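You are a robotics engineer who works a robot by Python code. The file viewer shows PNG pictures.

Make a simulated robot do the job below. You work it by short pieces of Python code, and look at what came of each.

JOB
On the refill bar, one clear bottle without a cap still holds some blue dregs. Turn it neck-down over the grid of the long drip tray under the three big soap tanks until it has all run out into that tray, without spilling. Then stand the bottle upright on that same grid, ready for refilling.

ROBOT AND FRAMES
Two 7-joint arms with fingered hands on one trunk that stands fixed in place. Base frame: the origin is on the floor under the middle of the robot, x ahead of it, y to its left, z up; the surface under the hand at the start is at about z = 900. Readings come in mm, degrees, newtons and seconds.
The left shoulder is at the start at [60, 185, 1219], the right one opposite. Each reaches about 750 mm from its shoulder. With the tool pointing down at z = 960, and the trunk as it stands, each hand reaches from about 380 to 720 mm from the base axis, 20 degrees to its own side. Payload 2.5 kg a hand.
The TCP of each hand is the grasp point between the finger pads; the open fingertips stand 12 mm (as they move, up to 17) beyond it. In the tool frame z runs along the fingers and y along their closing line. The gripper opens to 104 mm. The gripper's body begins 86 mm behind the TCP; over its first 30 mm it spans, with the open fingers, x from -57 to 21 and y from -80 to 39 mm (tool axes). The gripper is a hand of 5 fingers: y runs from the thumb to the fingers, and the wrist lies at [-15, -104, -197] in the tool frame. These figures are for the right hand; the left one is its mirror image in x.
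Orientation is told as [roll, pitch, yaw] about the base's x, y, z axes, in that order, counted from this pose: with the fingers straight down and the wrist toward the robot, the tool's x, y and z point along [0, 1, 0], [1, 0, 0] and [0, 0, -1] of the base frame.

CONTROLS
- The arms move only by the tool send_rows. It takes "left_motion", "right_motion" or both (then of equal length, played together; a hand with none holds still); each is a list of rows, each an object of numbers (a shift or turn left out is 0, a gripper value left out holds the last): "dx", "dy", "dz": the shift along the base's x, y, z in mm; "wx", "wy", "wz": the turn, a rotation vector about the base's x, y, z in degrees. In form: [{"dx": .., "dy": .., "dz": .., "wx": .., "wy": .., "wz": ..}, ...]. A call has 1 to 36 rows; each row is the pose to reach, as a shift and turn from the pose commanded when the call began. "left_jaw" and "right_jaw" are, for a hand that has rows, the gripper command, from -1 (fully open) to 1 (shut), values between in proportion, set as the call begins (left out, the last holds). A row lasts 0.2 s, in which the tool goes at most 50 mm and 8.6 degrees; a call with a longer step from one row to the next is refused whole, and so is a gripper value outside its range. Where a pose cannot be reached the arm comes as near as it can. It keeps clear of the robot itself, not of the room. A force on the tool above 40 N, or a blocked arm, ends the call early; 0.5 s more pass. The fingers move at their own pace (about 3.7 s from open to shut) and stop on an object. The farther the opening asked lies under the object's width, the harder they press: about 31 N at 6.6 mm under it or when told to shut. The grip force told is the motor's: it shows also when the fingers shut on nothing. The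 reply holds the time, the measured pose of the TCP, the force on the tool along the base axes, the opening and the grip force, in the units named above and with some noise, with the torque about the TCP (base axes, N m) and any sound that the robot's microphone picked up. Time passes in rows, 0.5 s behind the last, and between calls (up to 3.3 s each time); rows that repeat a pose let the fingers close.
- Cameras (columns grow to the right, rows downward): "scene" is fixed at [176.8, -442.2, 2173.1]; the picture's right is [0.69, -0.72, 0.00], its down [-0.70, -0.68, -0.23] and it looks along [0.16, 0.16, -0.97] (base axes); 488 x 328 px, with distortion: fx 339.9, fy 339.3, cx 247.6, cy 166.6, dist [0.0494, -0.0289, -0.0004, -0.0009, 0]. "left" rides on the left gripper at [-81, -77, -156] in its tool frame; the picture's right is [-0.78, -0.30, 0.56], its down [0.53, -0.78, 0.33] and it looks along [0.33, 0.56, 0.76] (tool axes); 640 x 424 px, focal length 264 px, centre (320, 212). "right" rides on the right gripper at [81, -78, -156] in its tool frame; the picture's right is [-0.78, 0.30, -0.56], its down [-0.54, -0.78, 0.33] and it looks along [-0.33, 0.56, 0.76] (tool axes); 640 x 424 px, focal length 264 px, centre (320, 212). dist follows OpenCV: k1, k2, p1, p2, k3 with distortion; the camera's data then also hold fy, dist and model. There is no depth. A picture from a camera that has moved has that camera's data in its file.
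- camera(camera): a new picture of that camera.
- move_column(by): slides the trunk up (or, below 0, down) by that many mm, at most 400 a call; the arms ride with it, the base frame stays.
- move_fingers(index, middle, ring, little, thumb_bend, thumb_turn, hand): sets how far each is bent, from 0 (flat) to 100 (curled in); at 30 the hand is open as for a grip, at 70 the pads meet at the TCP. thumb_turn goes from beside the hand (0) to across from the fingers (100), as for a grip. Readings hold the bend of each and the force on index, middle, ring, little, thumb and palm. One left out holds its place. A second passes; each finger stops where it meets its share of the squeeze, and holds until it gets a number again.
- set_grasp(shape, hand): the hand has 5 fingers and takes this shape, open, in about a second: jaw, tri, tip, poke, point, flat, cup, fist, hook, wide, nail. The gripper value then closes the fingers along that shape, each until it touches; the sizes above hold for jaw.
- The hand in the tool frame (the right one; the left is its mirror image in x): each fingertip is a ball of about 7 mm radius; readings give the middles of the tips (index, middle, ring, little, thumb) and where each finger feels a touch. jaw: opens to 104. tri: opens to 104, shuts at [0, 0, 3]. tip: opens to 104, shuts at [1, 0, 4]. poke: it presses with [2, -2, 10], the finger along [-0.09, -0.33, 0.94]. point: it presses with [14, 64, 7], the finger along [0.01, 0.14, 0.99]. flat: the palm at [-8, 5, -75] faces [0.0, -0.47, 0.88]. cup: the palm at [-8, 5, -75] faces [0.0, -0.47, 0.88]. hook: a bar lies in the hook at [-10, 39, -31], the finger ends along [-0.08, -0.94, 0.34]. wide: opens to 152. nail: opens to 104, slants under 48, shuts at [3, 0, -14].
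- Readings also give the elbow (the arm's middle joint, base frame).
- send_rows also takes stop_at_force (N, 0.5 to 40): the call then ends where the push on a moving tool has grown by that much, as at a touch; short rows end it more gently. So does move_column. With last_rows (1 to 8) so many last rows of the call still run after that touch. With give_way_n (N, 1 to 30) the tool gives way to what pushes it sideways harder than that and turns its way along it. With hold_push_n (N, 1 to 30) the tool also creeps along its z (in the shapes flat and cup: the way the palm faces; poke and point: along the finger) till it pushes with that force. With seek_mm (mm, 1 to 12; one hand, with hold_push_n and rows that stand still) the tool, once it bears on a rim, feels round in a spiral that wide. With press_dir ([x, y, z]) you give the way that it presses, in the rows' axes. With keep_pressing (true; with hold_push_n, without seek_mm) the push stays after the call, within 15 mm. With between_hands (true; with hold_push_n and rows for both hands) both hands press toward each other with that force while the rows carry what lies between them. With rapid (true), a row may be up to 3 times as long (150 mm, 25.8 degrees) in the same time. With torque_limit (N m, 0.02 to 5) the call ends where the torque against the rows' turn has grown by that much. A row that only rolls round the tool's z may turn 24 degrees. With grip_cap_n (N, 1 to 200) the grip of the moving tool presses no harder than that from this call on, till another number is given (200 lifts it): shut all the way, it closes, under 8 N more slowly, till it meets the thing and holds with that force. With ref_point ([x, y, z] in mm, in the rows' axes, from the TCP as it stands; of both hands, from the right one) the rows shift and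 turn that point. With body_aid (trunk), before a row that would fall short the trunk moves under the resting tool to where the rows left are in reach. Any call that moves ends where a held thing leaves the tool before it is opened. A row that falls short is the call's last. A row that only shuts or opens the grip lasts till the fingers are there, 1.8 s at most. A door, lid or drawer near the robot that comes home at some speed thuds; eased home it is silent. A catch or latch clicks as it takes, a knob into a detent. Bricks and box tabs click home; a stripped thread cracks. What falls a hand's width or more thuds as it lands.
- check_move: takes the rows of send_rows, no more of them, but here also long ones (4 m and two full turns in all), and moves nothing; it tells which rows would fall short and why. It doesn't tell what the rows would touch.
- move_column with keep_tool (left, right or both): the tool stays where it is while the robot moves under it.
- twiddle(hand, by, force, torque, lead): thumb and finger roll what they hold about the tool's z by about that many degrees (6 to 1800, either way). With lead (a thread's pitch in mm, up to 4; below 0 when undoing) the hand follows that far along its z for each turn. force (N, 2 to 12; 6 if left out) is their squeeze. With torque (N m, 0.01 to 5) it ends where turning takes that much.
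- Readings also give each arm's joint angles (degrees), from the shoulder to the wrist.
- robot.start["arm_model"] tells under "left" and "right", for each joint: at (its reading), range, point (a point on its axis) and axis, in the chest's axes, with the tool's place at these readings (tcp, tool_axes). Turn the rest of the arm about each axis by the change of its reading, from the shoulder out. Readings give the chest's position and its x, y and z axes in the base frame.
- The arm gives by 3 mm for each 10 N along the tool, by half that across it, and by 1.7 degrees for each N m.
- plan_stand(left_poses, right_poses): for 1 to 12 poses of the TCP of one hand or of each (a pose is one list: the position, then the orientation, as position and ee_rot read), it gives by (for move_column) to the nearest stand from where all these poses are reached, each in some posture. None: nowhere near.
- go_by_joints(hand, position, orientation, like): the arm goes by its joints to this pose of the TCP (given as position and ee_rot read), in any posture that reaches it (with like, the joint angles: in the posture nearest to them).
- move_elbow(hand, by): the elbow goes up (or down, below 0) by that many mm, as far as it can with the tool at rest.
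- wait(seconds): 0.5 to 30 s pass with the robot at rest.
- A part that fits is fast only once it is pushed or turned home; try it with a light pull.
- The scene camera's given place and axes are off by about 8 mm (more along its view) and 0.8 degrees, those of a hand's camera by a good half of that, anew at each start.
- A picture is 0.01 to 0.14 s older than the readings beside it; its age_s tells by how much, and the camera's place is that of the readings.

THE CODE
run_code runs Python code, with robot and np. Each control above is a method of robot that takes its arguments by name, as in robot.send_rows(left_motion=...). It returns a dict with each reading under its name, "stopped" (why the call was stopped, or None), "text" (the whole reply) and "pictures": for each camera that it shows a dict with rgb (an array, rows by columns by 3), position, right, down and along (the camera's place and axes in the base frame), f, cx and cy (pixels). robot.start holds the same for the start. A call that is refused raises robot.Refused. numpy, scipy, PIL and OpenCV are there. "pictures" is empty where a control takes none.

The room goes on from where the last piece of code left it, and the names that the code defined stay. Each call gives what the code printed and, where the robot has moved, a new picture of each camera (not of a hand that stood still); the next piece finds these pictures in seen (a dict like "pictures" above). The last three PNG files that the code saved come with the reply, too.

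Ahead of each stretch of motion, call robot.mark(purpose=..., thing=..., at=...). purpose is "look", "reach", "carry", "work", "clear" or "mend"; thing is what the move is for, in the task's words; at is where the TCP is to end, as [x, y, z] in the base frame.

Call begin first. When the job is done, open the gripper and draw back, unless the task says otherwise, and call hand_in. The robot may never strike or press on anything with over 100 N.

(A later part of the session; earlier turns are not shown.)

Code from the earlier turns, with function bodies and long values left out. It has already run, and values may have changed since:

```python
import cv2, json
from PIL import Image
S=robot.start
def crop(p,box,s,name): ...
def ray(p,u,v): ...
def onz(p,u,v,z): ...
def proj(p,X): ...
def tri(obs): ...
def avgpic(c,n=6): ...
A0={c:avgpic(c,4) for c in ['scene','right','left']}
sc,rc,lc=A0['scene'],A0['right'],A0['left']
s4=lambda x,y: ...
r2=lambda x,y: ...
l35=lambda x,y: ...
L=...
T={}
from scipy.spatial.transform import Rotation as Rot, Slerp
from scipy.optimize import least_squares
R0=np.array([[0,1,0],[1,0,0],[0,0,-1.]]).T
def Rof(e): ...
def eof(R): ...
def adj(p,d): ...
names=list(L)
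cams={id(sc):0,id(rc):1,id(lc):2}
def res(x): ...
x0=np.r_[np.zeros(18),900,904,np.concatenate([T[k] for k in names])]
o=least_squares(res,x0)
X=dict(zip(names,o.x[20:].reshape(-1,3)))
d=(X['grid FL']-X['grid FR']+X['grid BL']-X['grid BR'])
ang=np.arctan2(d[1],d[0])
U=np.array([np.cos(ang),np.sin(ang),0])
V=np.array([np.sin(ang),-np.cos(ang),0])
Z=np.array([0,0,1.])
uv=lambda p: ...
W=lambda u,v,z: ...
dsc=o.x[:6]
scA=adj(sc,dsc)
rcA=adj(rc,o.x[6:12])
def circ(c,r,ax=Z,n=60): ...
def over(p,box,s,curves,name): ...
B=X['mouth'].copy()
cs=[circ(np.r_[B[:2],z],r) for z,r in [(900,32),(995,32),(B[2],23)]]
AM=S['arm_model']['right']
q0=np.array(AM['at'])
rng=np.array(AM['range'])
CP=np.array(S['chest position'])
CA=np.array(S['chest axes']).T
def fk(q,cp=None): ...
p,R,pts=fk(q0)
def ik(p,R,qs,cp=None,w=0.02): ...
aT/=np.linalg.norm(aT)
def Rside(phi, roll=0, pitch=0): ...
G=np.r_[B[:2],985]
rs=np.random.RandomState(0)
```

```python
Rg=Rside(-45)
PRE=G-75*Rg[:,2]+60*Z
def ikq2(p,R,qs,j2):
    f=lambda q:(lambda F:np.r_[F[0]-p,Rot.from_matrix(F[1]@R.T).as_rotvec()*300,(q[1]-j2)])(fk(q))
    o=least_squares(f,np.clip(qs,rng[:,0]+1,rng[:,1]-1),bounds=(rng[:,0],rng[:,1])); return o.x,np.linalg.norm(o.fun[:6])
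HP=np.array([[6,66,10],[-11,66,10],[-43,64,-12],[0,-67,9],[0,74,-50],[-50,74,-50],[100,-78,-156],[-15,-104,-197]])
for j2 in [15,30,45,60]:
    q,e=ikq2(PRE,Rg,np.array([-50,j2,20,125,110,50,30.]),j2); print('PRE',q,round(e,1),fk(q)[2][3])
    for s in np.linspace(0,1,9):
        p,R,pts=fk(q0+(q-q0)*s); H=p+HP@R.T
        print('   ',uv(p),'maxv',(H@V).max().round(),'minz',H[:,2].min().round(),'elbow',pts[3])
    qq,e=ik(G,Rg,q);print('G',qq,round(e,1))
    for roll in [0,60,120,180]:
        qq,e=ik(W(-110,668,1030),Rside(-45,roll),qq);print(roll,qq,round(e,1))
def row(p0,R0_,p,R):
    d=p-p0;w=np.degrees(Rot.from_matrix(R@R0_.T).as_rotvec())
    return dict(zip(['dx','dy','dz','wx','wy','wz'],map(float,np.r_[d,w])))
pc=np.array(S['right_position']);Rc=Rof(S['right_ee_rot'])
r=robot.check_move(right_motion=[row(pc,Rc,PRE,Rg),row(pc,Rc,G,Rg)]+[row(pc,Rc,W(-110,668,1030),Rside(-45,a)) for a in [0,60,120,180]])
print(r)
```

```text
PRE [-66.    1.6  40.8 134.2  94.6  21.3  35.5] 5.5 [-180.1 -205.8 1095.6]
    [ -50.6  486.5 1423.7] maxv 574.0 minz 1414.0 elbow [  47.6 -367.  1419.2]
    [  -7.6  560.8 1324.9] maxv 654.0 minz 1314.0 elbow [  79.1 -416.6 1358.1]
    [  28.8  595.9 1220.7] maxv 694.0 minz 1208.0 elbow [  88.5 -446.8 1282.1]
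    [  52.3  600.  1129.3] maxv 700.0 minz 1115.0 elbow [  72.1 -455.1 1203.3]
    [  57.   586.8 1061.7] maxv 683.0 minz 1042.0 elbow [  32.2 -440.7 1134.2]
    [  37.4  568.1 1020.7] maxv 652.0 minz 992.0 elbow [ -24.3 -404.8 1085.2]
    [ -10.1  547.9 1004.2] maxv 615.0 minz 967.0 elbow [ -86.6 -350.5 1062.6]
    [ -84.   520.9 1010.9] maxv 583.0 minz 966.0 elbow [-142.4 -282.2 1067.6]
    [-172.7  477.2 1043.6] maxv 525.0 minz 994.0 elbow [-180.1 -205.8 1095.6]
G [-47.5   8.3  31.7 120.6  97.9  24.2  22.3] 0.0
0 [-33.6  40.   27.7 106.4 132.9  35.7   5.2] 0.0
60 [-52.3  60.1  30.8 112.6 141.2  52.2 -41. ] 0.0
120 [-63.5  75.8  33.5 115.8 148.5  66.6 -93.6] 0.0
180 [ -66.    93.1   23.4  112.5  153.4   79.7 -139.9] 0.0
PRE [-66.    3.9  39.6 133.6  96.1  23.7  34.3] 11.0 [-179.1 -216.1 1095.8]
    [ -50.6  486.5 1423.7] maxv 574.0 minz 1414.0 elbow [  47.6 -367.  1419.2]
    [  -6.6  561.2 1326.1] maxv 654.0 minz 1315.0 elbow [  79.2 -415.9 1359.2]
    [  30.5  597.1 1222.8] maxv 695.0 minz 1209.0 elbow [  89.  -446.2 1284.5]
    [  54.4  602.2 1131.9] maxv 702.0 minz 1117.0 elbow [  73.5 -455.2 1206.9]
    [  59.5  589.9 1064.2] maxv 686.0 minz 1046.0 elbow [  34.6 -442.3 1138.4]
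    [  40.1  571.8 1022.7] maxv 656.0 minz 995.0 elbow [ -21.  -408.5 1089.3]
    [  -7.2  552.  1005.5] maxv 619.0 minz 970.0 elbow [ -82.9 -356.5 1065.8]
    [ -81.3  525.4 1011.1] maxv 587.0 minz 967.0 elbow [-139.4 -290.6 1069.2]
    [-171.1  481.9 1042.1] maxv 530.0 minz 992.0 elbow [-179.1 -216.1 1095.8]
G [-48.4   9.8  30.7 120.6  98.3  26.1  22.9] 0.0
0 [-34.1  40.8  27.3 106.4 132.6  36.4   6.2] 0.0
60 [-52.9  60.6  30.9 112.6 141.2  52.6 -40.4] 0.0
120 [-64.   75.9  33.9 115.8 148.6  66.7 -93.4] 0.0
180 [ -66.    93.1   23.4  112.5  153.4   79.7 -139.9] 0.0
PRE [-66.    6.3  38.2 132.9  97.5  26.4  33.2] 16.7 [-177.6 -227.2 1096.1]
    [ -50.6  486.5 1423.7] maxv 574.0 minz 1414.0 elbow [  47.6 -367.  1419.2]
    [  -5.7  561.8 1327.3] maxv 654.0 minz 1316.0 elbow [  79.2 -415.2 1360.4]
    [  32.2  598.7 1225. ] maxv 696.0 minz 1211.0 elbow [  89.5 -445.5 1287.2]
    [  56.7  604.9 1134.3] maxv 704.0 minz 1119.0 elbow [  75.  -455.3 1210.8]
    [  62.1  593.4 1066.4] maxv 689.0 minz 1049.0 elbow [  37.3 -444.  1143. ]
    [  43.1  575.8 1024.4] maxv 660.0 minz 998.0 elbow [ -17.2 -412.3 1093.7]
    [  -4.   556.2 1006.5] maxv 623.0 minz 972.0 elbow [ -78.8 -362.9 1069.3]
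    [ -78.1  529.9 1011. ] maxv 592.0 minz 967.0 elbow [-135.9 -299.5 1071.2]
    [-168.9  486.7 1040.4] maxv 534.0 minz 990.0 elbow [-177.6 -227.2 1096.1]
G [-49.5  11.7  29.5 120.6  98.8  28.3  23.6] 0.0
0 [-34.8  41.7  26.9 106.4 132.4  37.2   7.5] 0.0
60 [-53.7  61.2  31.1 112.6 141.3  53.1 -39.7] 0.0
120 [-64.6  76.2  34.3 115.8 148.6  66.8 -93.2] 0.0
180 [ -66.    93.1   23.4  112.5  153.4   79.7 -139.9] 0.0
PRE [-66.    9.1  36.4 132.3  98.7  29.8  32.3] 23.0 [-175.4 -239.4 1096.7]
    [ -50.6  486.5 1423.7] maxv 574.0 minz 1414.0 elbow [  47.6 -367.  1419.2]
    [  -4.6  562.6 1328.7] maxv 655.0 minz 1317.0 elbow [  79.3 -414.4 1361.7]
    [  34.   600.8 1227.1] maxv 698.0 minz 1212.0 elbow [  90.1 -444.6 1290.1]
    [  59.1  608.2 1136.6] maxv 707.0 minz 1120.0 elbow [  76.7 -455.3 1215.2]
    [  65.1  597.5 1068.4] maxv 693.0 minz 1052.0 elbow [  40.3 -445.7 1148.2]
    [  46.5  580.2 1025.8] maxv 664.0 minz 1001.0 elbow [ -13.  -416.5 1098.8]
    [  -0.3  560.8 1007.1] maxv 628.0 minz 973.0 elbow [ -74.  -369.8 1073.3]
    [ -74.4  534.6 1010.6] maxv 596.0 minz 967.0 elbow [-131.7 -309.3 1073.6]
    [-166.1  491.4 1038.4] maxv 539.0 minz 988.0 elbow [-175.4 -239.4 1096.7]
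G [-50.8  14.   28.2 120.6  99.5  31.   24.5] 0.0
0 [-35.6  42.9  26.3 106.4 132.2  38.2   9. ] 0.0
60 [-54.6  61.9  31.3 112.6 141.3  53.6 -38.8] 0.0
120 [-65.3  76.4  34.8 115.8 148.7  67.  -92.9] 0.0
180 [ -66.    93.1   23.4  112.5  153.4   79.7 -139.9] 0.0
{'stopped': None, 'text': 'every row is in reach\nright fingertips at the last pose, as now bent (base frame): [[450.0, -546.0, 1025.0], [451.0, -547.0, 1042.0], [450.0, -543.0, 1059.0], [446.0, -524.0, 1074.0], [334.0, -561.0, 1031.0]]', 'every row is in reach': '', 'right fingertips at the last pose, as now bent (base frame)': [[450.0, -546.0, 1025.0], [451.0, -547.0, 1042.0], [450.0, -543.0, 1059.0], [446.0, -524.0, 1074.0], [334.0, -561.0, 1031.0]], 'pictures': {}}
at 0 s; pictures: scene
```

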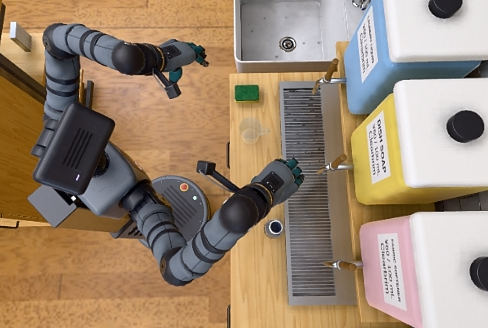

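```python
def lerp(p0,Ra,p1,Rb,n):
    sl=Slerp([0,1],Rot.from_matrix([Ra,Rb]))
    return [(p0+(p1-p0)*s,sl(s).as_matrix()) for s in np.linspace(0,1,n+1)[1:]]
for phi in [-20,-35,-45,-60]:
    Rg=Rside(phi);PRE=G-75*Rg[:,2]+50*Z
    print('phi',phi)
    q=q0.copy()
    for i,(p,R) in enumerate(lerp(pc,Rc,PRE,Rg,20)+lerp(PRE,Rg,G,Rg,4)):
        q,e=ik(p,R,q)
        if i%4==3: print(i,q,round(e,1),'elb',fk(q)[2][3],'wr',fk(q)[2][5])
    for i,(p,R) in enumerate(lerp(G,Rg,W(-110,668,1030),Rside(-45),6)+[(W(-110,668,1030),Rside(-45,a)) for a in range(10,181,10)]):
        q,e=ik(p,R,q)
        if i%6==5: print(' pour',i,q,round(e,1),'elb',fk(q)[2][3])
    print(robot.check_move(right_motion=[row(pc,Rc,PRE,Rg),row(pc,Rc,G,Rg)]+[row(pc,Rc,W(-110,668,1030),Rside(-45,a)) for a in [0,60,120,180]])['text'].split('\nright fingertips')[0])
```

```text
phi -20
3 [ 45.6 105.8  14.1  90.7 109.8 -99.8  23.9] 0.0 elb [  17.8 -443.6 1287.6] wr [ 144.9 -442.9 1509.6]
7 [ 95.6 127.3 -51.5 110.4 119.  -71.3  26.5] 0.0 elb [ -91.6 -409.4 1216.7] wr [  88.4 -470.3 1388. ]
11 [113.9 147.  -79.5 120.1 117.9 -54.8  24.8] 0.0 elb [-138.8 -348.6 1135.1] wr [  41.9 -478.6 1261.1]
15 [170.  147.  -80.8 107.3  87.7 -97.6  32.9] 63.3 elb [  19.5 -348.6 1007.1] wr [  11.9 -524.1 1193. ]
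19 [170.  147.  -76.7  67.6  91.9 -94.5  10.7] 122.2 elb [  18.1 -348.3 1007.2] wr [ -29.2 -597.6 1039.8]
23 [ 125.2  147.  -133.4  102.4  164.   -16.   -20.9] 69.4 elb [-110.7 -344.3 1081.8] wr [  95.9 -479.3 1014.3]
 pour 5 [ 150.7  147.  -147.   106.7  139.8   28.2   -8.9] 6.5 elb [ -33.4 -341.2 1018.5]
 pour 11 [ 146.8  139.8 -147.   112.6  146.3   37.4  -69. ] 0.0 elb [ -35.2 -367.6 1043.2]
 pour 17 [ 158.4  147.  -147.   116.2  157.1   38.5 -151.2] 8.1 elb [  -5.5 -341.2 1007.7]
 pour 23 [ 105.    87.7 -147.   112.5  153.    79.2 -140.7] 0.0 elb [  85.3 -454.4 1208.5]
every row is in reach
phi -35
3 [ 50.  104.7  12.3  95.  106.7 -99.7  27.8] 0.0 elb [  16.8 -445.1 1280.7] wr [ 137.6 -428.9 1505.7]
7 [ 98.8 130.8 -51.7 118.8 112.6 -67.7  34.6] 0.0 elb [-104.4 -399.8 1206.1] wr [  78.3 -439.4 1380.7]
11 [162.8 147.  -81.2 132.4  86.  -91.1  41.8] 0.1 elb [  -6.8 -348.6 1013.8] wr [  34.9 -430.4 1252.6]
15 [170.  147.  -78.  124.9  78.9 -98.4  49.7] 96.6 elb [  18.5 -348.4 1007.2] wr [  12.4 -458.9 1237.8]
19 [170.  147.  -70.7  85.4  81.7 -94.5  28.2] 181.4 elb [  16.  -347.9 1007.2] wr [ -49.7 -569.7 1116.3]
23 [ 111.3  147.  -147.   118.6   96.6   33.2   47.9] 28.0 elb [-139.4 -341.2 1123.3] wr [  78.  -390.9  998. ]
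 pour 5 [ 150.7  147.  -147.   106.7  139.8   28.2   -8.9] 6.5 elb [ -33.4 -341.2 1018.5]
 pour 11 [ 146.8  139.8 -147.   112.6  146.3   37.4  -69. ] 0.0 elb [ -35.2 -367.6 1043.2]
 pour 17 [ 158.4  147.  -147.   116.2  157.1   38.5 -151.2] 8.1 elb [  -5.5 -341.2 1007.7]
 pour 23 [ 105.    87.7 -147.   112.5  153.    79.2 -140.7] 0.0 elb [  85.3 -454.4 1208.5]
every row is in reach
phi -45
3 [ 52.6 104.4  10.8  97.9 105.  -99.4  30.2] 0.0 elb [  15.5 -445.6 1277.7] wr [ 133.8 -419.  1503. ]
7 [100.4 132.5 -51.3 124.2 107.6 -65.9  40.7] 0.0 elb [-110.5 -394.6 1200.4] wr [  74.5 -418.1 1375.6]
11 [170.  147.  -81.6 139.5  78.8 -96.9  46.8] 8.8 elb [  19.7 -348.6 1007.1] wr [  36.9 -400.  1257.1]
15 [ 170.   147.   -78.8  142.5   69.9 -101.4   66.8] 109.8 elb [  18.8 -348.5 1007.1] wr [  29.7 -385.5 1260. ]
19 [ 170.   147.   -82.   144.    55.3 -106.2   88.4] 197.9 elb [  19.9 -348.6 1007. ] wr [  41.1 -380.5 1260. ]
23 [ 124.   147.  -147.   132.   -35.8  -47.2  172. ] 78.0 elb [-113.5 -341.2 1081.8] wr [ 139.9 -348.8 1047.7]
 pour 5 [ 150.7  147.  -147.   106.7  -40.3  -28.2  171.2] 6.5 elb [ -33.4 -341.2 1018.5]
 pour 11 [ 146.7  139.8 -147.   112.6  -33.8  -37.4  111.1] 0.0 elb [ -35.3 -367.8 1043.4]
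 pour 17 [ 158.4  147.  -147.   116.2  -22.9  -38.5   28.8] 8.1 elb [  -5.6 -341.2 1007.8]
 pour 23 [ 157.5  147.  -147.   116.1  -19.1  -36.4  -33.1] 39.2 elb [  -9.  -341.2 1008.9]
every row is in reach
phi -60
3 [ 56.  105.1   8.1 101.9 103.  -98.   33.4] 0.0 elb [  10.7 -445.1 1276.1] wr [ 129.6 -403.7 1498.8]
7 [101.6 134.3 -50.1 132.1  99.2 -64.3  50.7] 0.0 elb [-116.6 -388.9 1195.7] wr [  73.  -385.7 1367.4]
11 [170.  147.  -82.6 144.   71.8 -95.4  50.5] 31.2 elb [  20.  -348.6 1007. ] wr [  42.8 -380.7 1259.8]
15 [170.  147.  -83.7 144.   58.7 -98.5  69.6] 129.1 elb [  20.5 -348.7 1007. ] wr [  46.5 -381.1 1259.4]
19 [ 119.2  147.  -147.   144.   -38.9  -71.1  172. ] 91.0 elb [-124.4 -341.2 1096.8] wr [ 129.  -310.9 1079. ]
23 [ 124.5  147.  -147.   135.9  -35.   -61.6  172. ] 83.8 elb [-112.2 -341.2 1080.2] wr [ 142.8 -336.6 1060.4]
 pour 5 [ 150.7  147.  -147.   106.7  -40.3  -28.2  171.2] 6.5 elb [ -33.4 -341.2 1018.5]
 pour 11 [ 146.7  139.8 -147.   112.6  -33.8  -37.4  111.1] 0.0 elb [ -35.3 -367.8 1043.4]
 pour 17 [ 158.4  147.  -147.   116.2  -22.9  -38.5   28.8] 8.1 elb [  -5.6 -341.2 1007.8]
 pour 23 [ 157.5  147.  -147.   116.1  -19.1  -36.4  -33.1] 39.2 elb [  -9.  -341.2 1008.9]
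right hand would fall short: row 1, 2, 3, 4, 5, 6 (row 1: joint 2, 4 at its end (1 is at the shoulder); short by 200.0 mm and 67.0 degrees; another posture of the arm reaches the last pose; with body_aid the robot looks for a place from which the rows are in reach)
at 0 s; pictures: scene
```

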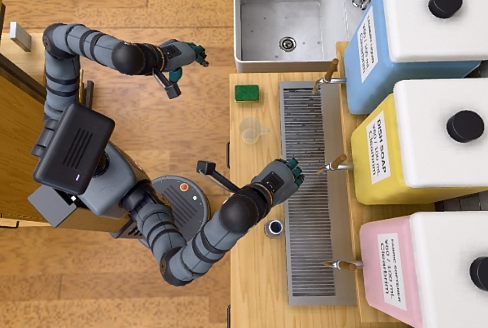

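```python
def segd(Pn,a,b):
    t=np.clip((Pn-a)@(b-a)/((b-a)@(b-a)),0,1); return np.linalg.norm(Pn-(a+np.outer(t,b-a)),axis=1)
caps=[]
for u in [-239,35,309]:
    caps+=[(W(u,667,1125),W(u,675,1220),12),(W(u,678,1220),W(u,689,1332),14),(W(u,678,1222),W(u,760,1222),14)]
botcap=(np.r_[B[:2],900],np.r_[B[:2],1025],35)
HS=np.array([[6,59,3,8],[-11,59,4,8],[-28,60,0,8],[-43,57,-19,8],[0,-60,2,8],[0,-55,-30,12],[0,-50,-65,18],[8,62,-30,12],[-45,60,-45,12],[8,45,-70,15],[-45,40,-75,15],[-15,0,-100,40],[-15,-50,-130,42],[-15,-104,-197,50],[81,-78,-156,30]],float)
def clear(p,R,bottle=True):
    H=p+HS[:,:3]@R.T; r=HS[:,3]
    d=[(segd(H,a,b)-r-c).min() for a,b,c in caps]
    return dict(tap=min(d),tank=(735-H@V-r).min(),top=(H[:,2]-r-905).min(),bottle=(segd(H,*botcap[:2])-r-35).min() if bottle else 999)
def pathinfo(qa,qb,n=14):
    F=[fk(qa+(qb-qa)*s) for s in np.linspace(0,1,n)]
    C=[clear(f[0],f[1]) for f in F]
    return F,{k:np.array([c[k] for c in C]) for k in C[0]}
for phi in [-25,-35]:
    Rg=Rside(phi);PRE=G-70*Rg[:,2]+45*Z
    qe,e=ikq2(PRE,Rg,np.array([-50,20,20,125,110,50,30.]),28);print('phi',phi,'PRE q',qe,e,fk(qe)[2][3])
    def f(qm):
        r=[]
        for a,b in [(q0,qm),(qm,qe)]:
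            F,C=pathinfo(a,b,10)
            r+=list(np.maximum(0,75-C['tap']))+list(np.maximum(0,30-C['bottle']))+list(np.maximum(0,50-C['top']))
            r+=list(np.diff([x[0] for x in F],axis=0).ravel()*0.2)+list((b-a)*0.1)
        return np.array(r)
    o=least_squares(f,(q0+qe)/2,bounds=(rng[:,0]+6,rng[:,1]-6)); qm=o.x; print('mid',qm)
    for a,b in [(q0,qm),(qm,qe)]:
        F,C=pathinfo(a,b,7)
        for i,x in enumerate(F): print('  ',uv(x[0]),eof(x[1]),{k:int(C[k][i]) for k in C},x[2][3],x[2][5])
```

```text
phi -25 PRE q [-66.   13.2  50.8 113.3  13.6  23.2 127.9] 4.555171654214668 [-171.7 -262.1 1102. ]
mid [-24.8  27.   80.1 107.  131.1 -75.   51.1]
   [ -50.6  486.5 1423.7] [-0.  -0.1  0. ] {'tap': 157, 'tank': 162, 'top': 506, 'bottle': 364} [  47.6 -367.  1419.2] [ 202.5 -395.5 1620.8]
   [ -19.7  505.3 1362.2] [18.6 -1.3  4.1] {'tap': 101, 'tank': 135, 'top': 441, 'bottle': 303} [  68.8 -418.9 1355.2] [ 239.6 -457.  1541.8]
   [  -2.5  507.1 1316.3] [38.1 -3.8  4.2] {'tap': 74, 'tank': 126, 'top': 390, 'bottle': 261} [  76.5 -449.1 1276.7] [ 252.  -502.8 1454.9]
   [  -3.6  502.7 1284.3] [58.1 -5.5 -0. ] {'tap': 75, 'tank': 127, 'top': 350, 'bottle': 231} [  68.  -454.5 1192.9] [ 239.2 -534.3 1365.4]
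   [ -24.1  497.3 1259.5] [77.8 -4.7 -7.6] {'tap': 86, 'tank': 136, 'top': 313, 'bottle': 168} [  43.8 -434.1 1114. ] [ 202.5 -549.8 1277.9]
   [ -61.6  489.6 1235.4] [ 96.1  -0.5 -17.1] {'tap': 113, 'tank': 157, 'top': 243, 'bottle': 110} [   7.5 -389.7 1049.7] [ 144.9 -545.9 1198.6]
   [-110.7  474.  1209.1] [111.8   7.1 -27.3] {'tap': 127, 'tank': 181, 'top': 180, 'bottle': 63} [ -34.1 -325.2 1007.3] [  72.6 -519.2 1135.3]
   [-110.7  474.  1209.1] [111.8   7.1 -27.3] {'tap': 127, 'tank': 181, 'top': 180, 'bottle': 63} [ -34.1 -325.2 1007.3] [  72.6 -519.2 1135.3]
   [-129.1  549.4 1135.9] [108.4  26.  -47.8] {'tap': 70, 'tank': 120, 'top': 138, 'bottle': 16} [ -60.3 -315.5 1014.5] [  75.3 -508.8 1112.9]
   [-176.   588.5 1070.8] [ 98.6  32.4 -71.5] {'tap': 71, 'tank': 89, 'top': 78, 'bottle': 39} [ -85.8 -305.4 1025.2] [  72.  -496.2 1089.4]
   [-224.8  595.9 1036.4] [ 91.5  27.2 -89.2] {'tap': 96, 'tank': 89, 'top': 50, 'bottle': 31} [-110.3 -295.1 1039.5] [  62.7 -481.6 1066.3]
   [-248.2  581.8 1031.2] [ 90.5  16.6 -95.3] {'tap': 105, 'tank': 105, 'top': 53, 'bottle': 36} [-133.1 -284.4 1057.2] [  47.7 -464.9 1044.9]
   [-233.1  550.6 1035.4] [ 91.4   6.  -90.8] {'tap': 100, 'tank': 132, 'top': 64, 'bottle': 23} [-153.8 -273.4 1078.2] [  27.6 -446.2 1026.7]
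   [-187.4  498.  1028.5] [ 90.2  -0.1 -77.5] {'tap': 129, 'tank': 176, 'top': 57, 'bottle': 44} [-171.7 -262.1 1102. ] [   3.3 -425.8 1012.6]
phi -35 PRE q [-66.    7.9  45.2 122.8  52.8  17.3  83.5] 6.911044097301897 [-176.8 -236.3 1098.2]
mid [ -8.7  23.3  84.9 138.   87.9 -68.7  75.8]
   [ -50.6  486.5 1423.7] [-0.  -0.1  0. ] {'tap': 157, 'tank': 162, 'top': 506, 'bottle': 364} [  47.6 -367.  1419.2] [ 202.5 -395.5 1620.8]
   [ -23.5  509.8 1362.2] [13.5 -2.5 -0.4] {'tap': 103, 'tank': 133, 'top': 444, 'bottle': 301} [  62.5 -420.3 1353.2] [ 229.9 -437.7 1545.8]
   [   0.1  514.6 1319.6] [28.2 -7.2 -4.2] {'tap': 75, 'tank': 125, 'top': 397, 'bottle': 262} [  70.9 -450.2 1272.7] [ 231.  -461.8 1471.9]
   [  10.7  511.  1296.2] [ 45.2 -11.9 -12.6] {'tap': 76, 'tank': 128, 'top': 369, 'bottle': 245} [  70.9 -453.6 1186.1] [ 209.6 -473.7 1400.1]
   [   2.1  505.8 1285. ] [ 64.5 -13.5 -25.7] {'tap': 92, 'tank': 137, 'top': 355, 'bottle': 215} [  62.1 -429.6 1102.8] [ 171.7 -472.1 1330. ]
   [ -26.3  498.9 1276.1] [ 83.8  -9.9 -41.3] {'tap': 110, 'tank': 154, 'top': 309, 'bottle': 173} [  45.9 -380.2 1031.9] [ 124.6 -452.1 1264.4]
   [ -67.9  485.3 1262.6] [ 99.9  -1.6 -56.9] {'tap': 150, 'tank': 181, 'top': 256, 'bottle': 132} [  25.4 -310.2  981.4] [  77.2 -410.2 1211.1]
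   [ -67.9  485.3 1262.6] [ 99.9  -1.6 -56.9] {'tap': 150, 'tank': 181, 'top': 256, 'bottle': 132} [  25.4 -310.2  981.4] [  77.2 -410.2 1211.1]
   [ -76.6  520.1 1233.4] [101.5   3.  -62.3] {'tap': 129, 'tank': 149, 'top': 229, 'bottle': 98} [ -13.1 -299.   984.5] [  94.2 -416.4 1184.9]
   [ -90.9  545.  1192.9] [101.2   6.1 -68.5] {'tap': 101, 'tank': 126, 'top': 196, 'bottle': 62} [ -51.3 -287.4  994.4] [ 102.5 -418.4 1151.3]
   [-110.3  555.6 1146.6] [ 99.4   7.3 -75. ] {'tap': 78, 'tank': 118, 'top': 158, 'bottle': 34} [ -88.1 -275.2 1011.1] [  99.7 -415.7 1113.2]
   [-133.2  549.8 1100.2] [ 96.6   6.3 -80.8] {'tap': 75, 'tank': 127, 'top': 119, 'bottle': 29} [-122.1 -262.7 1034.3] [  84.4 -408.1 1074.6]
   [-157.   527.6 1059.3] [ 93.4   3.6 -85.2] {'tap': 100, 'tank': 151, 'top': 84, 'bottle': 20} [-152.1 -249.7 1063.6] [  56.7 -395.5 1039.3]
   [-179.1  490.5 1027.8] [ 90.3  -0.2 -87.6] {'tap': 141, 'tank': 190, 'top': 56, 'bottle': 41} [-176.8 -236.3 1098.2] [  17.7 -377.9 1011.3]
at 0 s; pictures: none, as the robot has not moved
```

```python
def chk(poses,p0,Ra):
    return robot.check_move(right_motion=[row(p0,Ra,p,R) for p,R in poses])['text'].split('\nright fingertips')[0]
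for phi in [-25,-30,-35,-40,-45]:
  for back,up in [(80,25),(80,50)]:
    Rg=Rside(phi);PRE=G-back*Rg[:,2]+up*Z
    poses=[(PRE,Rg),(G,Rg),(G+40*Z,Rg)]+[(W(-110,668,1030),Rside(phi,a)) for a in [0,60,120,160,180,200,220,240]]
    print(phi,back,up,chk(poses,pc,Rc))
```

```text
-25 80 25 every row is in reach
-25 80 50 every row is in reach
-30 80 25 every row is in reach
-30 80 50 every row is in reach
-35 80 25 every row is in reach
-35 80 50 every row is in reach
-40 80 25 every row is in reach
-40 80 50 every row is in reach
-45 80 25 every row is in reach
-45 80 50 every row is in reach
at 0 s; pictures: scene
```

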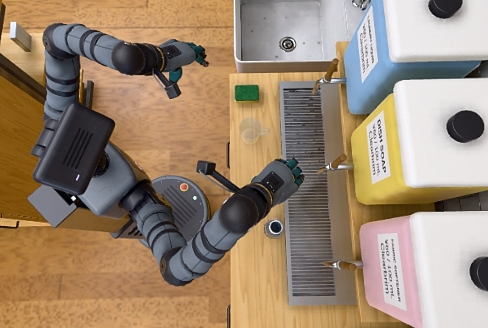

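```python
Rg=Rside(-35);PRE=G-85*Rg[:,2]+30*Z
def ease(s,a=0.25):
    s=np.clip(s,0,1); vm=1/(1-a)
    return vm*s*s/(2*a) if s<a else (1-vm*(1-s)**2/(2*a) if s>1-a else vm*(s-a/2))
def bez(Ps,s):
    Ps=[np.array(p,float) for p in Ps]
    while len(Ps)>1: Ps=[a+(b-a)*s for a,b in zip(Ps,Ps[1:])]
    return Ps[0]
def curve(Ps,Ra,Rb,n):
    sl=Slerp([0,1],Rot.from_matrix([Ra,Rb]))
    return [(bez(Ps,ease(s)),sl(ease(s)).as_matrix()) for s in np.linspace(0,1,n+1)[1:]]
def steps(poses,p0,Ra):
    Q=[(p0,Ra)]+poses
    return max(np.linalg.norm(b[0]-a[0]) for a,b in zip(Q,Q[1:])), max(np.degrees(Rot.from_matrix(b[1]@a[1].T).magnitude()) for a,b in zip(Q,Q[1:]))
path1=curve([pc,PRE+130*Z-25*Rg[:,2],PRE],Rc,Rg,22)
print(steps(path1,pc,Rc))
for p,R in path1[::2]+path1[-1:]: print(p,eof(R),{k:int(v) for k,v in clear(p,R).items()},p+R@[-15,-104,-197])
print(chk(path1+[(G,Rg),(G+40*Z,Rg)]+[(W(-110,668,1030),Rside(-40,a)) for a in [0,60,120,180]],pc,Rc))
```

```text
(np.float64(33.75253044457882), np.float64(7.196041577457654))
[ 308.8 -383.  1418.9] [ 0.5 -0.3 -0.4] {'tap': 152, 'tank': 159, 'top': 502, 'bottle': 359} [ 203.8 -399.  1615.2]
[ 297.2 -390.7 1394.8] [ 3.7 -3.1 -3.5] {'tap': 151, 'tank': 161, 'top': 476, 'bottle': 333} [ 181.1 -411.3 1584.4]
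[ 275.8 -405.1 1348.4] [ 10.6  -8.3 -10.1] {'tap': 160, 'tank': 166, 'top': 424, 'bottle': 285} [ 138.3 -432.1 1522.2]
[ 250.8 -422.3 1289. ] [ 21.  -14.  -20.3] {'tap': 139, 'tank': 175, 'top': 359, 'bottle': 226} [  86.4 -451.6 1437.2]
[ 230.2 -437.1 1233.2] [ 32.7 -17.6 -31.7] {'tap': 124, 'tank': 184, 'top': 300, 'bottle': 170} [  42.7 -461.  1352.1]
[ 214.4 -449.2 1181.7] [ 45.  -18.9 -43.9] {'tap': 121, 'tank': 193, 'top': 247, 'bottle': 123} [   9.5 -460.3 1269.8]
[ 203.2 -458.7 1134.6] [ 57.4 -17.6 -56. ] {'tap': 122, 'tank': 198, 'top': 202, 'bottle': 87} [ -12.3 -450.3 1192.2]
[ 196.9 -465.5 1091.7] [ 69.1 -14.  -67.5] {'tap': 128, 'tank': 202, 'top': 160, 'bottle': 65} [ -22.  -432.3 1121.2]
[ 195.2 -469.5 1053.6] [ 79.5  -8.4 -77.6] {'tap': 137, 'tank': 204, 'top': 104, 'bottle': 55} [ -19.4 -408.1 1059.2]
[ 197.  -470.9 1028.3] [ 86.4  -3.2 -84.3] {'tap': 151, 'tank': 206, 'top': 64, 'bottle': 56} [  -9.9 -387.2 1019.7]
[ 198.8 -471.  1016.4] [ 89.6  -0.4 -87.4] {'tap': 159, 'tank': 206, 'top': 47, 'bottle': 57} [  -2.8 -376.1 1002.1]
[ 199. -471. 1015.] [ 90.    0.  -87.8] {'tap': 160, 'tank': 206, 'top': 45, 'bottle': 57} [  -1.8 -374.6 1000. ]
right hand would fall short: row 12, 13, 14, 15, 16, 17, 18, 19, 20, 21, 22, 23, 24, 25, 26, 27, 28 (row 12: joint 1, 2 at its end (1 is at the shoulder); short by 6.0 mm and 2.0 degrees; another posture of the arm reaches the last pose; with body_aid the robot looks for a place from which the rows are in reach)
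at 0 s; pictures: scene
```

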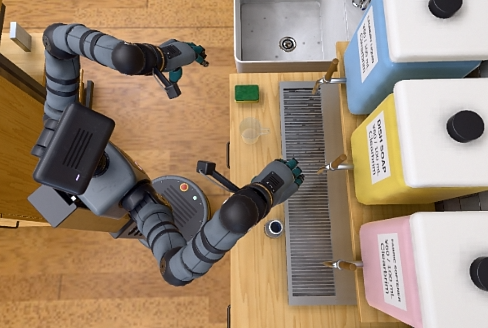

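```python
import time
out=[]
t0=time.time()
for phi,seed in [(-10,[-60,30,60,100,0,35,140]),(-30,[-60,10,45,120,50,20,90]),(-45,[-60,5,40,135,100,25,30]),(-45,[-60,50,20,138,130,70,30]),(-30,[-60,50,-10,138,90,70,60]),(-30,[-20,20,60,138,90,20,60])]:
    Rg=Rside(phi);PRE=G-80*Rg[:,2]+50*Z
    def f(qm):
        F,C=pathinfo(q0,qm,11)
        r=list(3*np.maximum(0,70-C['tap']))+list(3*np.maximum(0,40-C['bottle']))+list(3*np.maximum(0,50-C['top']))+list(np.maximum(0,110-C['tank']))
        r+=list((F[-1][0]-PRE)*[.4,.4,.15])+list(np.degrees(Rot.from_matrix(F[-1][1]@Rg.T).as_rotvec())*.8)+[3*max(0,20-qm[5]),3*max(0,qm[1]-60)]
        return np.array(r)
    o=least_squares(f,np.array(seed,float),bounds=(rng[:,0]+3,rng[:,1]-3),max_nfev=40); qm=o.x; print(phi,'q',qm,round(o.cost),round(time.time()-t0)); out.append(qm)
    F,C=pathinfo(q0,qm,7)
    for i,x in enumerate(F): print('  ',uv(x[0]),eof(x[1]),{k:int(C[k][i]) for k in C},x[2][3],x[2][5])
```

```text
-10 q [-50.5  12.8  63.3 140.8  -0.2 -53.2 166.6] 61263 1
   [ -50.6  486.5 1423.7] [-0.  -0.1  0. ] {'tap': 157, 'tank': 162, 'top': 506, 'bottle': 364} [  47.6 -367.  1419.2] [ 202.5 -395.5 1620.8]
   [ -39.7  574.4 1302.3] [ 11.5   6.  -23.8] {'tap': 47, 'tank': 70, 'top': 377, 'bottle': 246} [  79.3 -424.6 1343.7] [ 278.2 -450.5 1502.5]
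   [ -34.1  627.7 1186.2] [ 22.    8.9 -46.7] {'tap': 45, 'tank': 29, 'top': 253, 'bottle': 154} [  81.7 -453.1 1250.4] [ 302.7 -474.  1377.6]
   [ -47.3  652.3 1098.4] [ 36.   11.9 -69.4] {'tap': 70, 'tank': 14, 'top': 156, 'bottle': 103} [  51.6 -448.8 1158.5] [ 281.7 -474.1 1267.5]
   [ -94.   650.7 1051.9] [ 53.   17.5 -91.3] {'tap': 52, 'tank': 32, 'top': 99, 'bottle': 29} [  -4.7 -412.2 1086.5] [ 227.2 -456.4 1185. ]
   [-174.   615.4 1051.1] [  72.1   24.4 -109.6] {'tap': 72, 'tank': 83, 'top': 82, 'bottle': 23} [ -73.  -347.4 1047.9] [ 154.8 -423.  1136.4]
   [-258.  540. 1097.] [  93.6   28.7 -120.5] {'tap': 121, 'tank': 170, 'top': 109, 'bottle': 84} [-134.5 -262.5 1047.2] [  82.3 -375.1 1123. ]
-30 q [-46.9 -12.   72.2 141.    3.2 -39.1 169. ] 58466 1
   [ -50.6  486.5 1423.7] [-0.  -0.1  0. ] {'tap': 157, 'tank': 162, 'top': 506, 'bottle': 364} [  47.6 -367.  1419.2] [ 202.5 -395.5 1620.8]
   [ -35.2  580.5 1299.8] [ 17.5   3.8 -22.8] {'tap': 41, 'tank': 63, 'top': 374, 'bottle': 243} [  77.4 -432.9 1326.7] [ 271.1 -468.5 1490. ]
   [ -27.3  635.4 1183.7] [ 34.9   9.3 -46. ] {'tap': 40, 'tank': 21, 'top': 245, 'bottle': 158} [  73.8 -455.4 1213.5] [ 284.3 -500.5 1351.7]
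   [ -53.2  658.8 1096.4] [ 53.2  18.5 -69.9] {'tap': 52, 'tank': 11, 'top': 143, 'bottle': 81} [  34.6 -430.4 1107.3] [ 247.7 -500.4 1230.3]
   [-131.3  645.  1043.7] [ 70.3  30.  -93.8] {'tap': 60, 'tank': 43, 'top': 72, 'bottle': 18} [ -28.1 -361.9 1033.9] [ 175.7 -473.2 1141.2]
   [-244.6  575.8 1031.9] [  86.7   38.7 -115. ] {'tap': 105, 'tank': 130, 'top': 44, 'bottle': 46} [ -91.9 -261.9 1008.4] [  88.8 -421.3 1094.4]
   [-337.   456.8 1073.9] [ 104.2   39.8 -128.8] {'tap': 199, 'tank': 259, 'top': 76, 'bottle': 157} [-131.6 -147.8 1031.3] [  12.5 -350.2 1092.4]
-45 q [-12.6 -20.   60.7 141.  161.   17.5 -72.8] 571 2
   [ -50.6  486.5 1423.7] [-0.  -0.1  0. ] {'tap': 157, 'tank': 162, 'top': 506, 'bottle': 364} [  47.6 -367.  1419.2] [ 202.5 -395.5 1620.8]
   [  10.7  531.8 1353.1] [ 11.5 -19.8  20.6] {'tap': 85, 'tank': 124, 'top': 417, 'bottle': 276} [  67.6 -435.5 1321.7] [ 249.3 -477.2 1496.8]
   [  51.8  539.2 1326.6] [ 22.9 -48.4  22.7] {'tap': 78, 'tank': 120, 'top': 367, 'bottle': 250} [  75.8 -454.9 1202.7] [ 266.5 -506.6 1365.3]
   [  40.2  547.  1326.2] [ 69.1 -70.6 -24.7] {'tap': 69, 'tank': 114, 'top': 291, 'bottle': 140} [  69.4 -421.1 1086.7] [ 255.1 -494.9 1246.4]
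   [ -25.1  564.8 1305.1] [122.1 -54.8 -90.3] {'tap': 94, 'tank': 107, 'top': 197, 'bottle': 57} [  51.2 -340.7  997.6] [ 221.3 -453.3 1152. ]
   [-114.4  567.4 1232.3] [ 117.9  -29.1 -108.9] {'tap': 72, 'tank': 119, 'top': 134, 'bottle': 60} [  28.9 -229.4  953.7] [ 173.8 -390.9 1089.2]
   [-186.3  522.4 1119.4] [  97.9   -7.8 -121.7] {'tap': 105, 'tank': 185, 'top': 108, 'bottle': 46} [  12.6 -109.1  963.5] [ 123.4 -316.8 1063.6]
-45 q [-20.7  -3.9  62.3 141.  161.   18.  -53.4] 837 3
   [ -50.6  486.5 1423.7] [-0.  -0.1  0. ] {'tap': 157, 'tank': 162, 'top': 506, 'bottle': 364} [  47.6 -367.  1419.2] [ 202.5 -395.5 1620.8]
   [  17.6  528.  1356.6] [ 12.  -17.4  18.5] {'tap': 87, 'tank': 126, 'top': 423, 'bottle': 284} [  69.2 -430.4 1333.1] [ 254.2 -464.3 1506.5]
   [  62.4  532.  1330.7] [ 25.6 -42.4  20. ] {'tap': 81, 'tank': 122, 'top': 375, 'bottle': 262} [  75.5 -455.3 1227.5] [ 272.2 -492.  1386.8]
   [  55.9  536.  1333.4] [ 60.8 -63.  -13. ] {'tap': 70, 'tank': 118, 'top': 323, 'bottle': 170} [  63.6 -437.4 1120.8] [ 258.8 -488.1 1278.1]
   [  -4.6  551.6 1325.8] [112.1 -55.3 -72.4] {'tap': 82, 'tank': 109, 'top': 235, 'bottle': 91} [  36.5 -379.4 1032. ] [ 220.9 -460.3 1189.8]
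   [ -98.   559.2 1278.3] [120.2 -32.  -98.2] {'tap': 80, 'tank': 118, 'top': 173, 'bottle': 79} [   2.5 -290.5  976.3] [ 167.8 -413.6 1127.8]
   [-190.3  529.5 1192.9] [ 109.   -10.3 -115. ] {'tap': 91, 'tank': 166, 'top': 142, 'bottle': 99} [ -27.  -184.5  962.6] [ 111.5 -352.4 1097. ]
-30 q [-12.9 -20.   61.2 141.  161.   17.4 -71.4] 751 3
   [ -50.6  486.5 1423.7] [-0.  -0.1  0. ] {'tap': 157, 'tank': 162, 'top': 506, 'bottle': 364} [  47.6 -367.  1419.2] [ 202.5 -395.5 1620.8]
   [  10.8  531.5 1353.3] [ 11.7 -19.7  20.4] {'tap': 85, 'tank': 124, 'top': 418, 'bottle': 276} [  67.6 -435.5 1321.7] [ 249.3 -477.1 1496.9]
   [  51.6  538.7 1327. ] [ 23.5 -48.3  22.2] {'tap': 78, 'tank': 119, 'top': 368, 'bottle': 251} [  75.8 -454.9 1202.7] [ 266.2 -506.6 1365.5]
   [  39.4  546.6 1326.7] [ 69.9 -70.1 -25.3] {'tap': 69, 'tank': 113, 'top': 292, 'bottle': 140} [  69.1 -421.1 1086.7] [ 254.5 -495.3 1246.6]
   [ -26.7  564.3 1305.5] [122.1 -54.3 -89.7] {'tap': 95, 'tank': 107, 'top': 197, 'bottle': 58} [  50.5 -340.8  997.7] [ 220.1 -454.1 1152. ]
   [-116.7  566.5 1232.7] [ 118.3  -28.4 -108.7] {'tap': 72, 'tank': 119, 'top': 134, 'bottle': 60} [  27.8 -229.5  953.9] [ 172.2 -391.7 1089.1]
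   [-189.3  520.9 1120. ] [  98.6   -7.  -121.9] {'tap': 107, 'tank': 186, 'top': 108, 'bottle': 47} [  11.4 -109.2  963.7] [ 121.4 -317.5 1063.3]
-30 q [-12.9 -20.   61.2 141.  161.   17.4 -71.4] 751 4
   [ -50.6  486.5 1423.7] [-0.  -0.1  0. ] {'tap': 157, 'tank': 162, 'top': 506, 'bottle': 364} [  47.6 -367.  1419.2] [ 202.5 -395.5 1620.8]
   [  10.8  531.5 1353.3] [ 11.7 -19.7  20.4] {'tap': 85, 'tank': 124, 'top': 418, 'bottle': 276} [  67.6 -435.5 1321.7] [ 249.3 -477.1 1496.9]
   [  51.6  538.7 1327. ] [ 23.5 -48.3  22.2] {'tap': 78, 'tank': 119, 'top': 368, 'bottle': 251} [  75.8 -454.9 1202.7] [ 266.2 -506.6 1365.5]
   [  39.4  546.6 1326.7] [ 69.9 -70.1 -25.3] {'tap': 69, 'tank': 113, 'top': 292, 'bottle': 140} [  69.1 -421.1 1086.7] [ 254.5 -495.3 1246.6]
   [ -26.7  564.3 1305.5] [122.1 -54.3 -89.7] {'tap': 95, 'tank': 107, 'top': 197, 'bottle': 58} [  50.5 -340.8  997.7] [ 220.1 -454.1 1152. ]
   [-116.7  566.5 1232.7] [ 118.3  -28.4 -108.7] {'tap': 72, 'tank': 119, 'top': 134, 'bottle': 60} [  27.8 -229.5  953.9] [ 172.2 -391.7 1089.1]
   [-189.3  520.9 1120. ] [  98.6   -7.  -121.9] {'tap': 107, 'tank': 186, 'top': 108, 'bottle': 47} [  11.4 -109.2  963.7] [ 121.4 -317.5 1063.3]
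at 0 s; pictures: none, as the robot has not moved
```

```python
CP0=np.array(S['chest position'])
sol={}
for lift in [0,70]:
  CP=CP0+lift*Z
  for phi,seed in [(-35,[-55,8,45,122,60,20,75]),(-45,[-55,5,35,130,100,25,30])]:
    Rg=Rside(phi);PRE=G-80*Rg[:,2]+25*Z
    def f(x):
        qm,qe=x[:7],x[7:]; r=[]
        for a,b in [(q0,qm),(qm,qe)]:
            F,C=pathinfo(a,b,9)
            r+=list(2*np.maximum(0,75-C['tap']))+list(2*np.maximum(0,40-C['bottle']))+list(2*np.maximum(0,40-C['top']))
            r+=list(np.diff([x[0] for x in F],axis=0).ravel()*0.15)+list((b-a)*0.03)
            r+=[.6*np.degrees(Rot.from_matrix(y[1]@x[1].T).magnitude()) for x,y in zip(F,F[1:])]
        r+=list((F[-1][0]-PRE)*[.5,.5,.4])+list(np.degrees(Rot.from_matrix(F[-1][1]@Rg.T).as_rotvec())*1.5)+[3*max(0,22-qe[5]),3*max(0,-58-qe[0]),3*max(0,6-qe[1])]
        return np.array(r)
    o=least_squares(f,np.r_[[-8,25,80,135,90,-65,70],seed].astype(float),bounds=(np.tile(rng[:,0]+4,2),np.tile(rng[:,1]-4,2)),max_nfev=40); qm,qe=o.x[:7],o.x[7:]
    print('lift',lift,phi,'qm',qm,'qe',qe,round(o.cost)); sol[lift,phi]=(qm,qe)
    for a,b in [(q0,qm),(qm,qe)]:
        F,C=pathinfo(a,b,6)
        for i,x in enumerate(F): print('  ',uv(x[0]),eof(x[1]),{k:int(C[k][i]) for k in C},x[2][3],x[2][5])
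CP=CP0
```

```text
lift 0 -35 qm [-11.   35.2  86.2 136.4  86.8 -62.   47.8] qe [-61.8   3.9  44.8 125.2  52.5  21.2  83.3] 935
   [ -50.6  486.5 1423.7] [-0.  -0.1  0. ] {'tap': 157, 'tank': 162, 'top': 506, 'bottle': 364} [  47.6 -367.  1419.2] [ 202.5 -395.5 1620.8]
   [ -15.   514.2 1360.6] [10.5 -5.5  3.1] {'tap': 97, 'tank': 132, 'top': 439, 'bottle': 297} [  64.8 -423.1 1348. ] [ 232.5 -432.1 1540.9]
   [  10.8  519.  1323.7] [ 22.5 -15.9   0.7] {'tap': 75, 'tank': 126, 'top': 392, 'bottle': 259} [  71.8 -452.4 1260.6] [ 225.9 -451.4 1464.8]
   [  12.8  514.8 1310.7] [ 38.4 -27.6 -10.4] {'tap': 82, 'tank': 131, 'top': 368, 'bottle': 243} [  66.2 -450.9 1167.8] [ 190.7 -459.3 1391.1]
   [ -14.9  506.3 1308.1] [ 59.4 -35.3 -31.6] {'tap': 104, 'tank': 145, 'top': 359, 'bottle': 228} [  48.3 -418.1 1081.6] [ 137.9 -449.6 1319.1]
   [ -64.   488.1 1302.5] [ 80.7 -35.4 -58.4] {'tap': 151, 'tank': 176, 'top': 301, 'bottle': 207} [  21.7 -357.2 1013.5] [  81.3 -413.6 1255.8]
   [ -64.   488.1 1302.5] [ 80.7 -35.4 -58.4] {'tap': 151, 'tank': 176, 'top': 301, 'bottle': 207} [  21.7 -357.2 1013.5] [  81.3 -413.6 1255.8]
   [ -70.5  529.  1264. ] [ 88.7 -24.2 -65.9] {'tap': 114, 'tank': 136, 'top': 256, 'bottle': 153} [ -17.7 -333.  1005.9] [ 105.7 -422.2 1211.5]
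   [ -88.  554. 1210.] [ 93.4 -14.8 -73. ] {'tap': 86, 'tank': 114, 'top': 202, 'bottle': 98} [ -59.6 -306.6 1008.7] [ 113.4 -422.2 1157.5]
   [-114.   555.9 1150.8] [ 96.1  -7.9 -79.6] {'tap': 73, 'tank': 117, 'top': 146, 'bottle': 49} [-100.9 -278.3 1022.2] [ 102.1 -412.5 1100.9]
   [-144.2  532.4 1097. ] [ 97.7  -3.6 -85.6] {'tap': 87, 'tank': 145, 'top': 94, 'bottle': 37} [-138.6 -248.4 1046.2] [  72.6 -392.7 1049.2]
   [-173.1  486.4 1057.5] [ 99.1  -1.4 -90.2] {'tap': 132, 'tank': 194, 'top': 53, 'bottle': 41} [-169.8 -217.4 1079.5] [  28.2 -363.1 1008.8]
lift 0 -45 qm [-15.1  41.   97.2 133.   73.7 -55.7  13.5] qe [-58.    4.2  36.6 127.3  80.3  26.   41.5] 1540
   [ -50.6  486.5 1423.7] [-0.  -0.1  0. ] {'tap': 157, 'tank': 162, 'top': 506, 'bottle': 364} [  47.6 -367.  1419.2] [ 202.5 -395.5 1620.8]
   [ -16.9  523.8 1371.9] [ 3.1 -8.7  7.3] {'tap': 96, 'tank': 129, 'top': 447, 'bottle': 301} [  65.8 -420.2 1353.1] [ 229.  -425.5 1550.1]
   [   0.6  542.7 1348. ] [  6.  -24.    8.7] {'tap': 76, 'tank': 117, 'top': 408, 'bottle': 266} [  72.  -450.4 1271.8] [ 216.  -445.9 1483.2]
   [ -16.8  553.2 1346.4] [ 10.7 -42.7   1.1] {'tap': 82, 'tank': 116, 'top': 391, 'bottle': 247} [  63.6 -453.6 1184.6] [ 173.  -459.6 1415.8]
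   [ -76.1  552.3 1349.1] [ 22.5 -60.1 -20.8] {'tap': 136, 'tank': 128, 'top': 383, 'bottle': 231} [  41.  -428.7 1102.3] [ 112.1 -455.9 1346.6]
   [-160.9  524.3 1342.1] [ 47.5 -70.7 -62.9] {'tap': 131, 'tank': 171, 'top': 329, 'bottle': 219} [   7.9 -377.2 1035.4] [  49.  -422.7 1283.8]
   [-160.9  524.3 1342.1] [ 47.5 -70.7 -62.9] {'tap': 131, 'tank': 171, 'top': 329, 'bottle': 219} [   7.9 -377.2 1035.4] [  49.  -422.7 1283.8]
   [-122.3  550.6 1290.7] [ 62.5 -61.2 -68.3] {'tap': 98, 'tank': 134, 'top': 281, 'bottle': 170} [ -24.3 -351.2 1022.5] [  88.7 -433.9 1236.6]
   [-101.9  561.7 1229.3] [ 75.1 -48.8 -73.9] {'tap': 81, 'tank': 116, 'top': 219, 'bottle': 122} [ -59.8 -321.8 1018.3] [ 110.4 -431.8 1174.4]
   [-101.9  557.6 1162.9] [ 84.5 -34.5 -80.1] {'tap': 74, 'tank': 117, 'top': 152, 'bottle': 69} [ -96.  -289.2 1023.7] [ 111.  -414.4 1107. ]
   [-121.7  536.6 1095.7] [ 90.7 -19.5 -87.7] {'tap': 95, 'tank': 141, 'top': 89, 'bottle': 30} [-130.1 -254.  1039. ] [  91.6 -381.5 1044.3]
   [-157.7  494.9 1032.5] [ 93.6  -5.6 -98. ] {'tap': 141, 'tank': 192, 'top': 40, 'bottle': 31} [-159.2 -216.9 1063.3] [  57.5 -334.4  995. ]
lift 70 -35 qm [ -8.5  25.   79.1 135.7  83.6 -70.   48.6] qe [-58.8   5.2  38.5 118.   58.9  21.9  70.7] 845
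   [ -50.6  486.5 1493.7] [-0.  -0.1  0. ] {'tap': 201, 'tank': 162, 'top': 576, 'bottle': 433} [  47.6 -367.  1489.2] [ 202.5 -395.5 1690.8]
   [ -25.1  518.4 1415.9] [12.2 -3.2  2. ] {'tap': 118, 'tank': 125, 'top': 497, 'bottle': 350} [  64.8 -427.7 1409.2] [ 234.9 -445.5 1599.4]
   [  -1.2  525.7 1361. ] [ 25.4 -11.   -0.9] {'tap': 80, 'tank': 116, 'top': 434, 'bottle': 294} [  72.5 -454.7 1311. ] [ 233.  -469.6 1509.6]
   [   7.   522.4 1329.7] [ 41.7 -19.5 -11.8] {'tap': 75, 'tank': 119, 'top': 395, 'bottle': 264} [  68.  -443.7 1209.1] [ 202.9 -475.2 1424.2]
   [  -8.9  515.5 1311.6] [ 61.2 -23.6 -31.1] {'tap': 90, 'tank': 132, 'top': 373, 'bottle': 239} [  52.1 -395.7 1119. ] [ 154.2 -459.6 1344.7]
   [ -46.9  501.7 1294.1] [ 79.1 -20.  -54.4] {'tap': 131, 'tank': 161, 'top': 324, 'bottle': 202} [  29.  -317.  1054.6] [  99.2 -416.9 1279.4]
   [ -46.9  501.7 1294.1] [ 79.1 -20.  -54.4] {'tap': 131, 'tank': 161, 'top': 324, 'bottle': 202} [  29.  -317.  1054.6] [  99.2 -416.9 1279.4]
   [ -53.3  537.8 1260.6] [ 86.  -12.3 -61.9] {'tap': 111, 'tank': 127, 'top': 282, 'bottle': 154} [ -11.8 -299.7 1054.5] [ 119.  -422.2 1237.1]
   [ -71.9  560.6 1210.8] [ 90.   -5.6 -70. ] {'tap': 97, 'tank': 109, 'top': 230, 'bottle': 99} [ -53.1 -281.5 1062.7] [ 123.9 -419.4 1185.6]
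   [-101.4  562.3 1153.8] [ 91.7  -1.1 -78.3] {'tap': 80, 'tank': 112, 'top': 175, 'bottle': 51} [ -93.  -262.5 1079.5] [ 111.  -407.9 1130.9]
   [-137.9  539.3 1100.7] [ 92.    0.7 -86.4] {'tap': 85, 'tank': 140, 'top': 125, 'bottle': 34} [-129.7 -242.7 1104.5] [  79.7 -387.5 1080. ]
   [-176.1  492.9 1061.3] [ 92.    0.1 -93.2] {'tap': 126, 'tank': 191, 'top': 84, 'bottle': 42} [-161.  -222.3 1137.1] [  32.3 -358.4 1039.5]
lift 70 -45 qm [-21.9  38.1  90.5 132.8  73.1 -55.2  -2.6] qe [-57.6   2.5  32.4 123.6  86.1  26.2  32.9] 1007
   [ -50.6  486.5 1493.7] [-0.  -0.1  0. ] {'tap': 201, 'tank': 162, 'top': 576, 'bottle': 433} [  47.6 -367.  1489.2] [ 202.5 -395.5 1690.8]
   [ -18.6  532.  1426.1] [ 1.7 -6.5  9.1] {'tap': 120, 'tank': 121, 'top': 504, 'bottle': 355} [  69.4 -421.7 1420.3] [ 241.  -430.7 1609.8]
   [   1.   556.4 1382.3] [  2.2 -19.6  12.8] {'tap': 82, 'tank': 104, 'top': 447, 'bottle': 302} [  74.8 -451.4 1335.3] [ 237.9 -452.3 1532.5]
   [  -9.6  570.8 1362.1] [  1.8 -36.1   9.3] {'tap': 73, 'tank': 100, 'top': 412, 'bottle': 267} [  61.  -452.4 1245.9] [ 201.4 -464.5 1459.4]
   [ -59.6  574.2 1353.1] [  1.1 -52.2  -2.2] {'tap': 104, 'tank': 106, 'top': 391, 'bottle': 240} [  29.2 -423.6 1164.7] [ 142.5 -459.6 1391.2]
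   [-138.8  552.2 1344.8] [ -1.9 -64.7 -18.2] {'tap': 126, 'tank': 139, 'top': 376, 'bottle': 222} [ -14.6 -367.6 1103.4] [  76.3 -427.5 1335. ]
   [-138.8  552.2 1344.8] [ -1.9 -64.7 -18.2] {'tap': 126, 'tank': 139, 'top': 376, 'bottle': 222} [ -14.6 -367.6 1103.4] [  76.3 -427.5 1335. ]
   [-105.6  565.7 1292.5] [ 32.3 -60.6 -42.2] {'tap': 101, 'tank': 117, 'top': 324, 'bottle': 172} [ -43.9 -341.1 1093.6] [ 104.3 -435.7 1279.4]
   [ -91.7  567.3 1235.5] [ 58.6 -49.6 -61.8] {'tap': 86, 'tank': 109, 'top': 259, 'bottle': 128} [ -75.  -311.4 1091.2] [ 115.5 -430.  1214.1]
   [ -98.4  557.5 1174.8] [ 74.5 -34.4 -75.5] {'tap': 78, 'tank': 117, 'top': 192, 'bottle': 85} [-105.8 -278.9 1096.6] [ 108.6 -408.9 1147.3]
   [-124.   533.  1111.1] [ 83.2 -17.8 -87.4] {'tap': 93, 'tank': 147, 'top': 132, 'bottle': 47} [-134.3 -244.2 1110. ] [  85.8 -372.4 1087.3]
   [-163.8  487.2 1047.9] [  86.5   -2.4 -100.6] {'tap': 141, 'tank': 203, 'top': 85, 'bottle': 38} [-158.4 -207.9 1130.5] [  52.2 -322.  1040.7]
at 0 s; pictures: none, as the robot has not moved
```

```python
qm,qe=sol[0,-35]
def show(r):
    for k in ['stopped','clock','right_position','right_ee_rot','right_force','right_wrist_torque','right_grip_width','right_gripper_force','right_bend','right_finger forces','right_joint angles','right_elbow','chest position']:
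        print(k,r.get(k))
    for k in r:
        if not k.startswith('left') and k not in S: print(k,r[k])
pm,Rm,_=fk(qm)
robot.mark(purpose='reach',thing='clear bottle with blue dregs',at=[float(x) for x in G])
r=robot.go_by_joints(hand='right',position=pm.tolist(),orientation=eof(Rm).tolist(),like=qm.tolist())
print(pm,eof(Rm),qm);show(r)
```

```text
Traceback (most recent call last):
  File "code13", line 9, in <module>
    r=robot.go_by_joints(hand='right',position=pm.tolist(),orientation=eof(Rm).tolist(),like=qm.tolist())
Refused: it found no way there; nothing moved
at 0 s; pictures: scene
```

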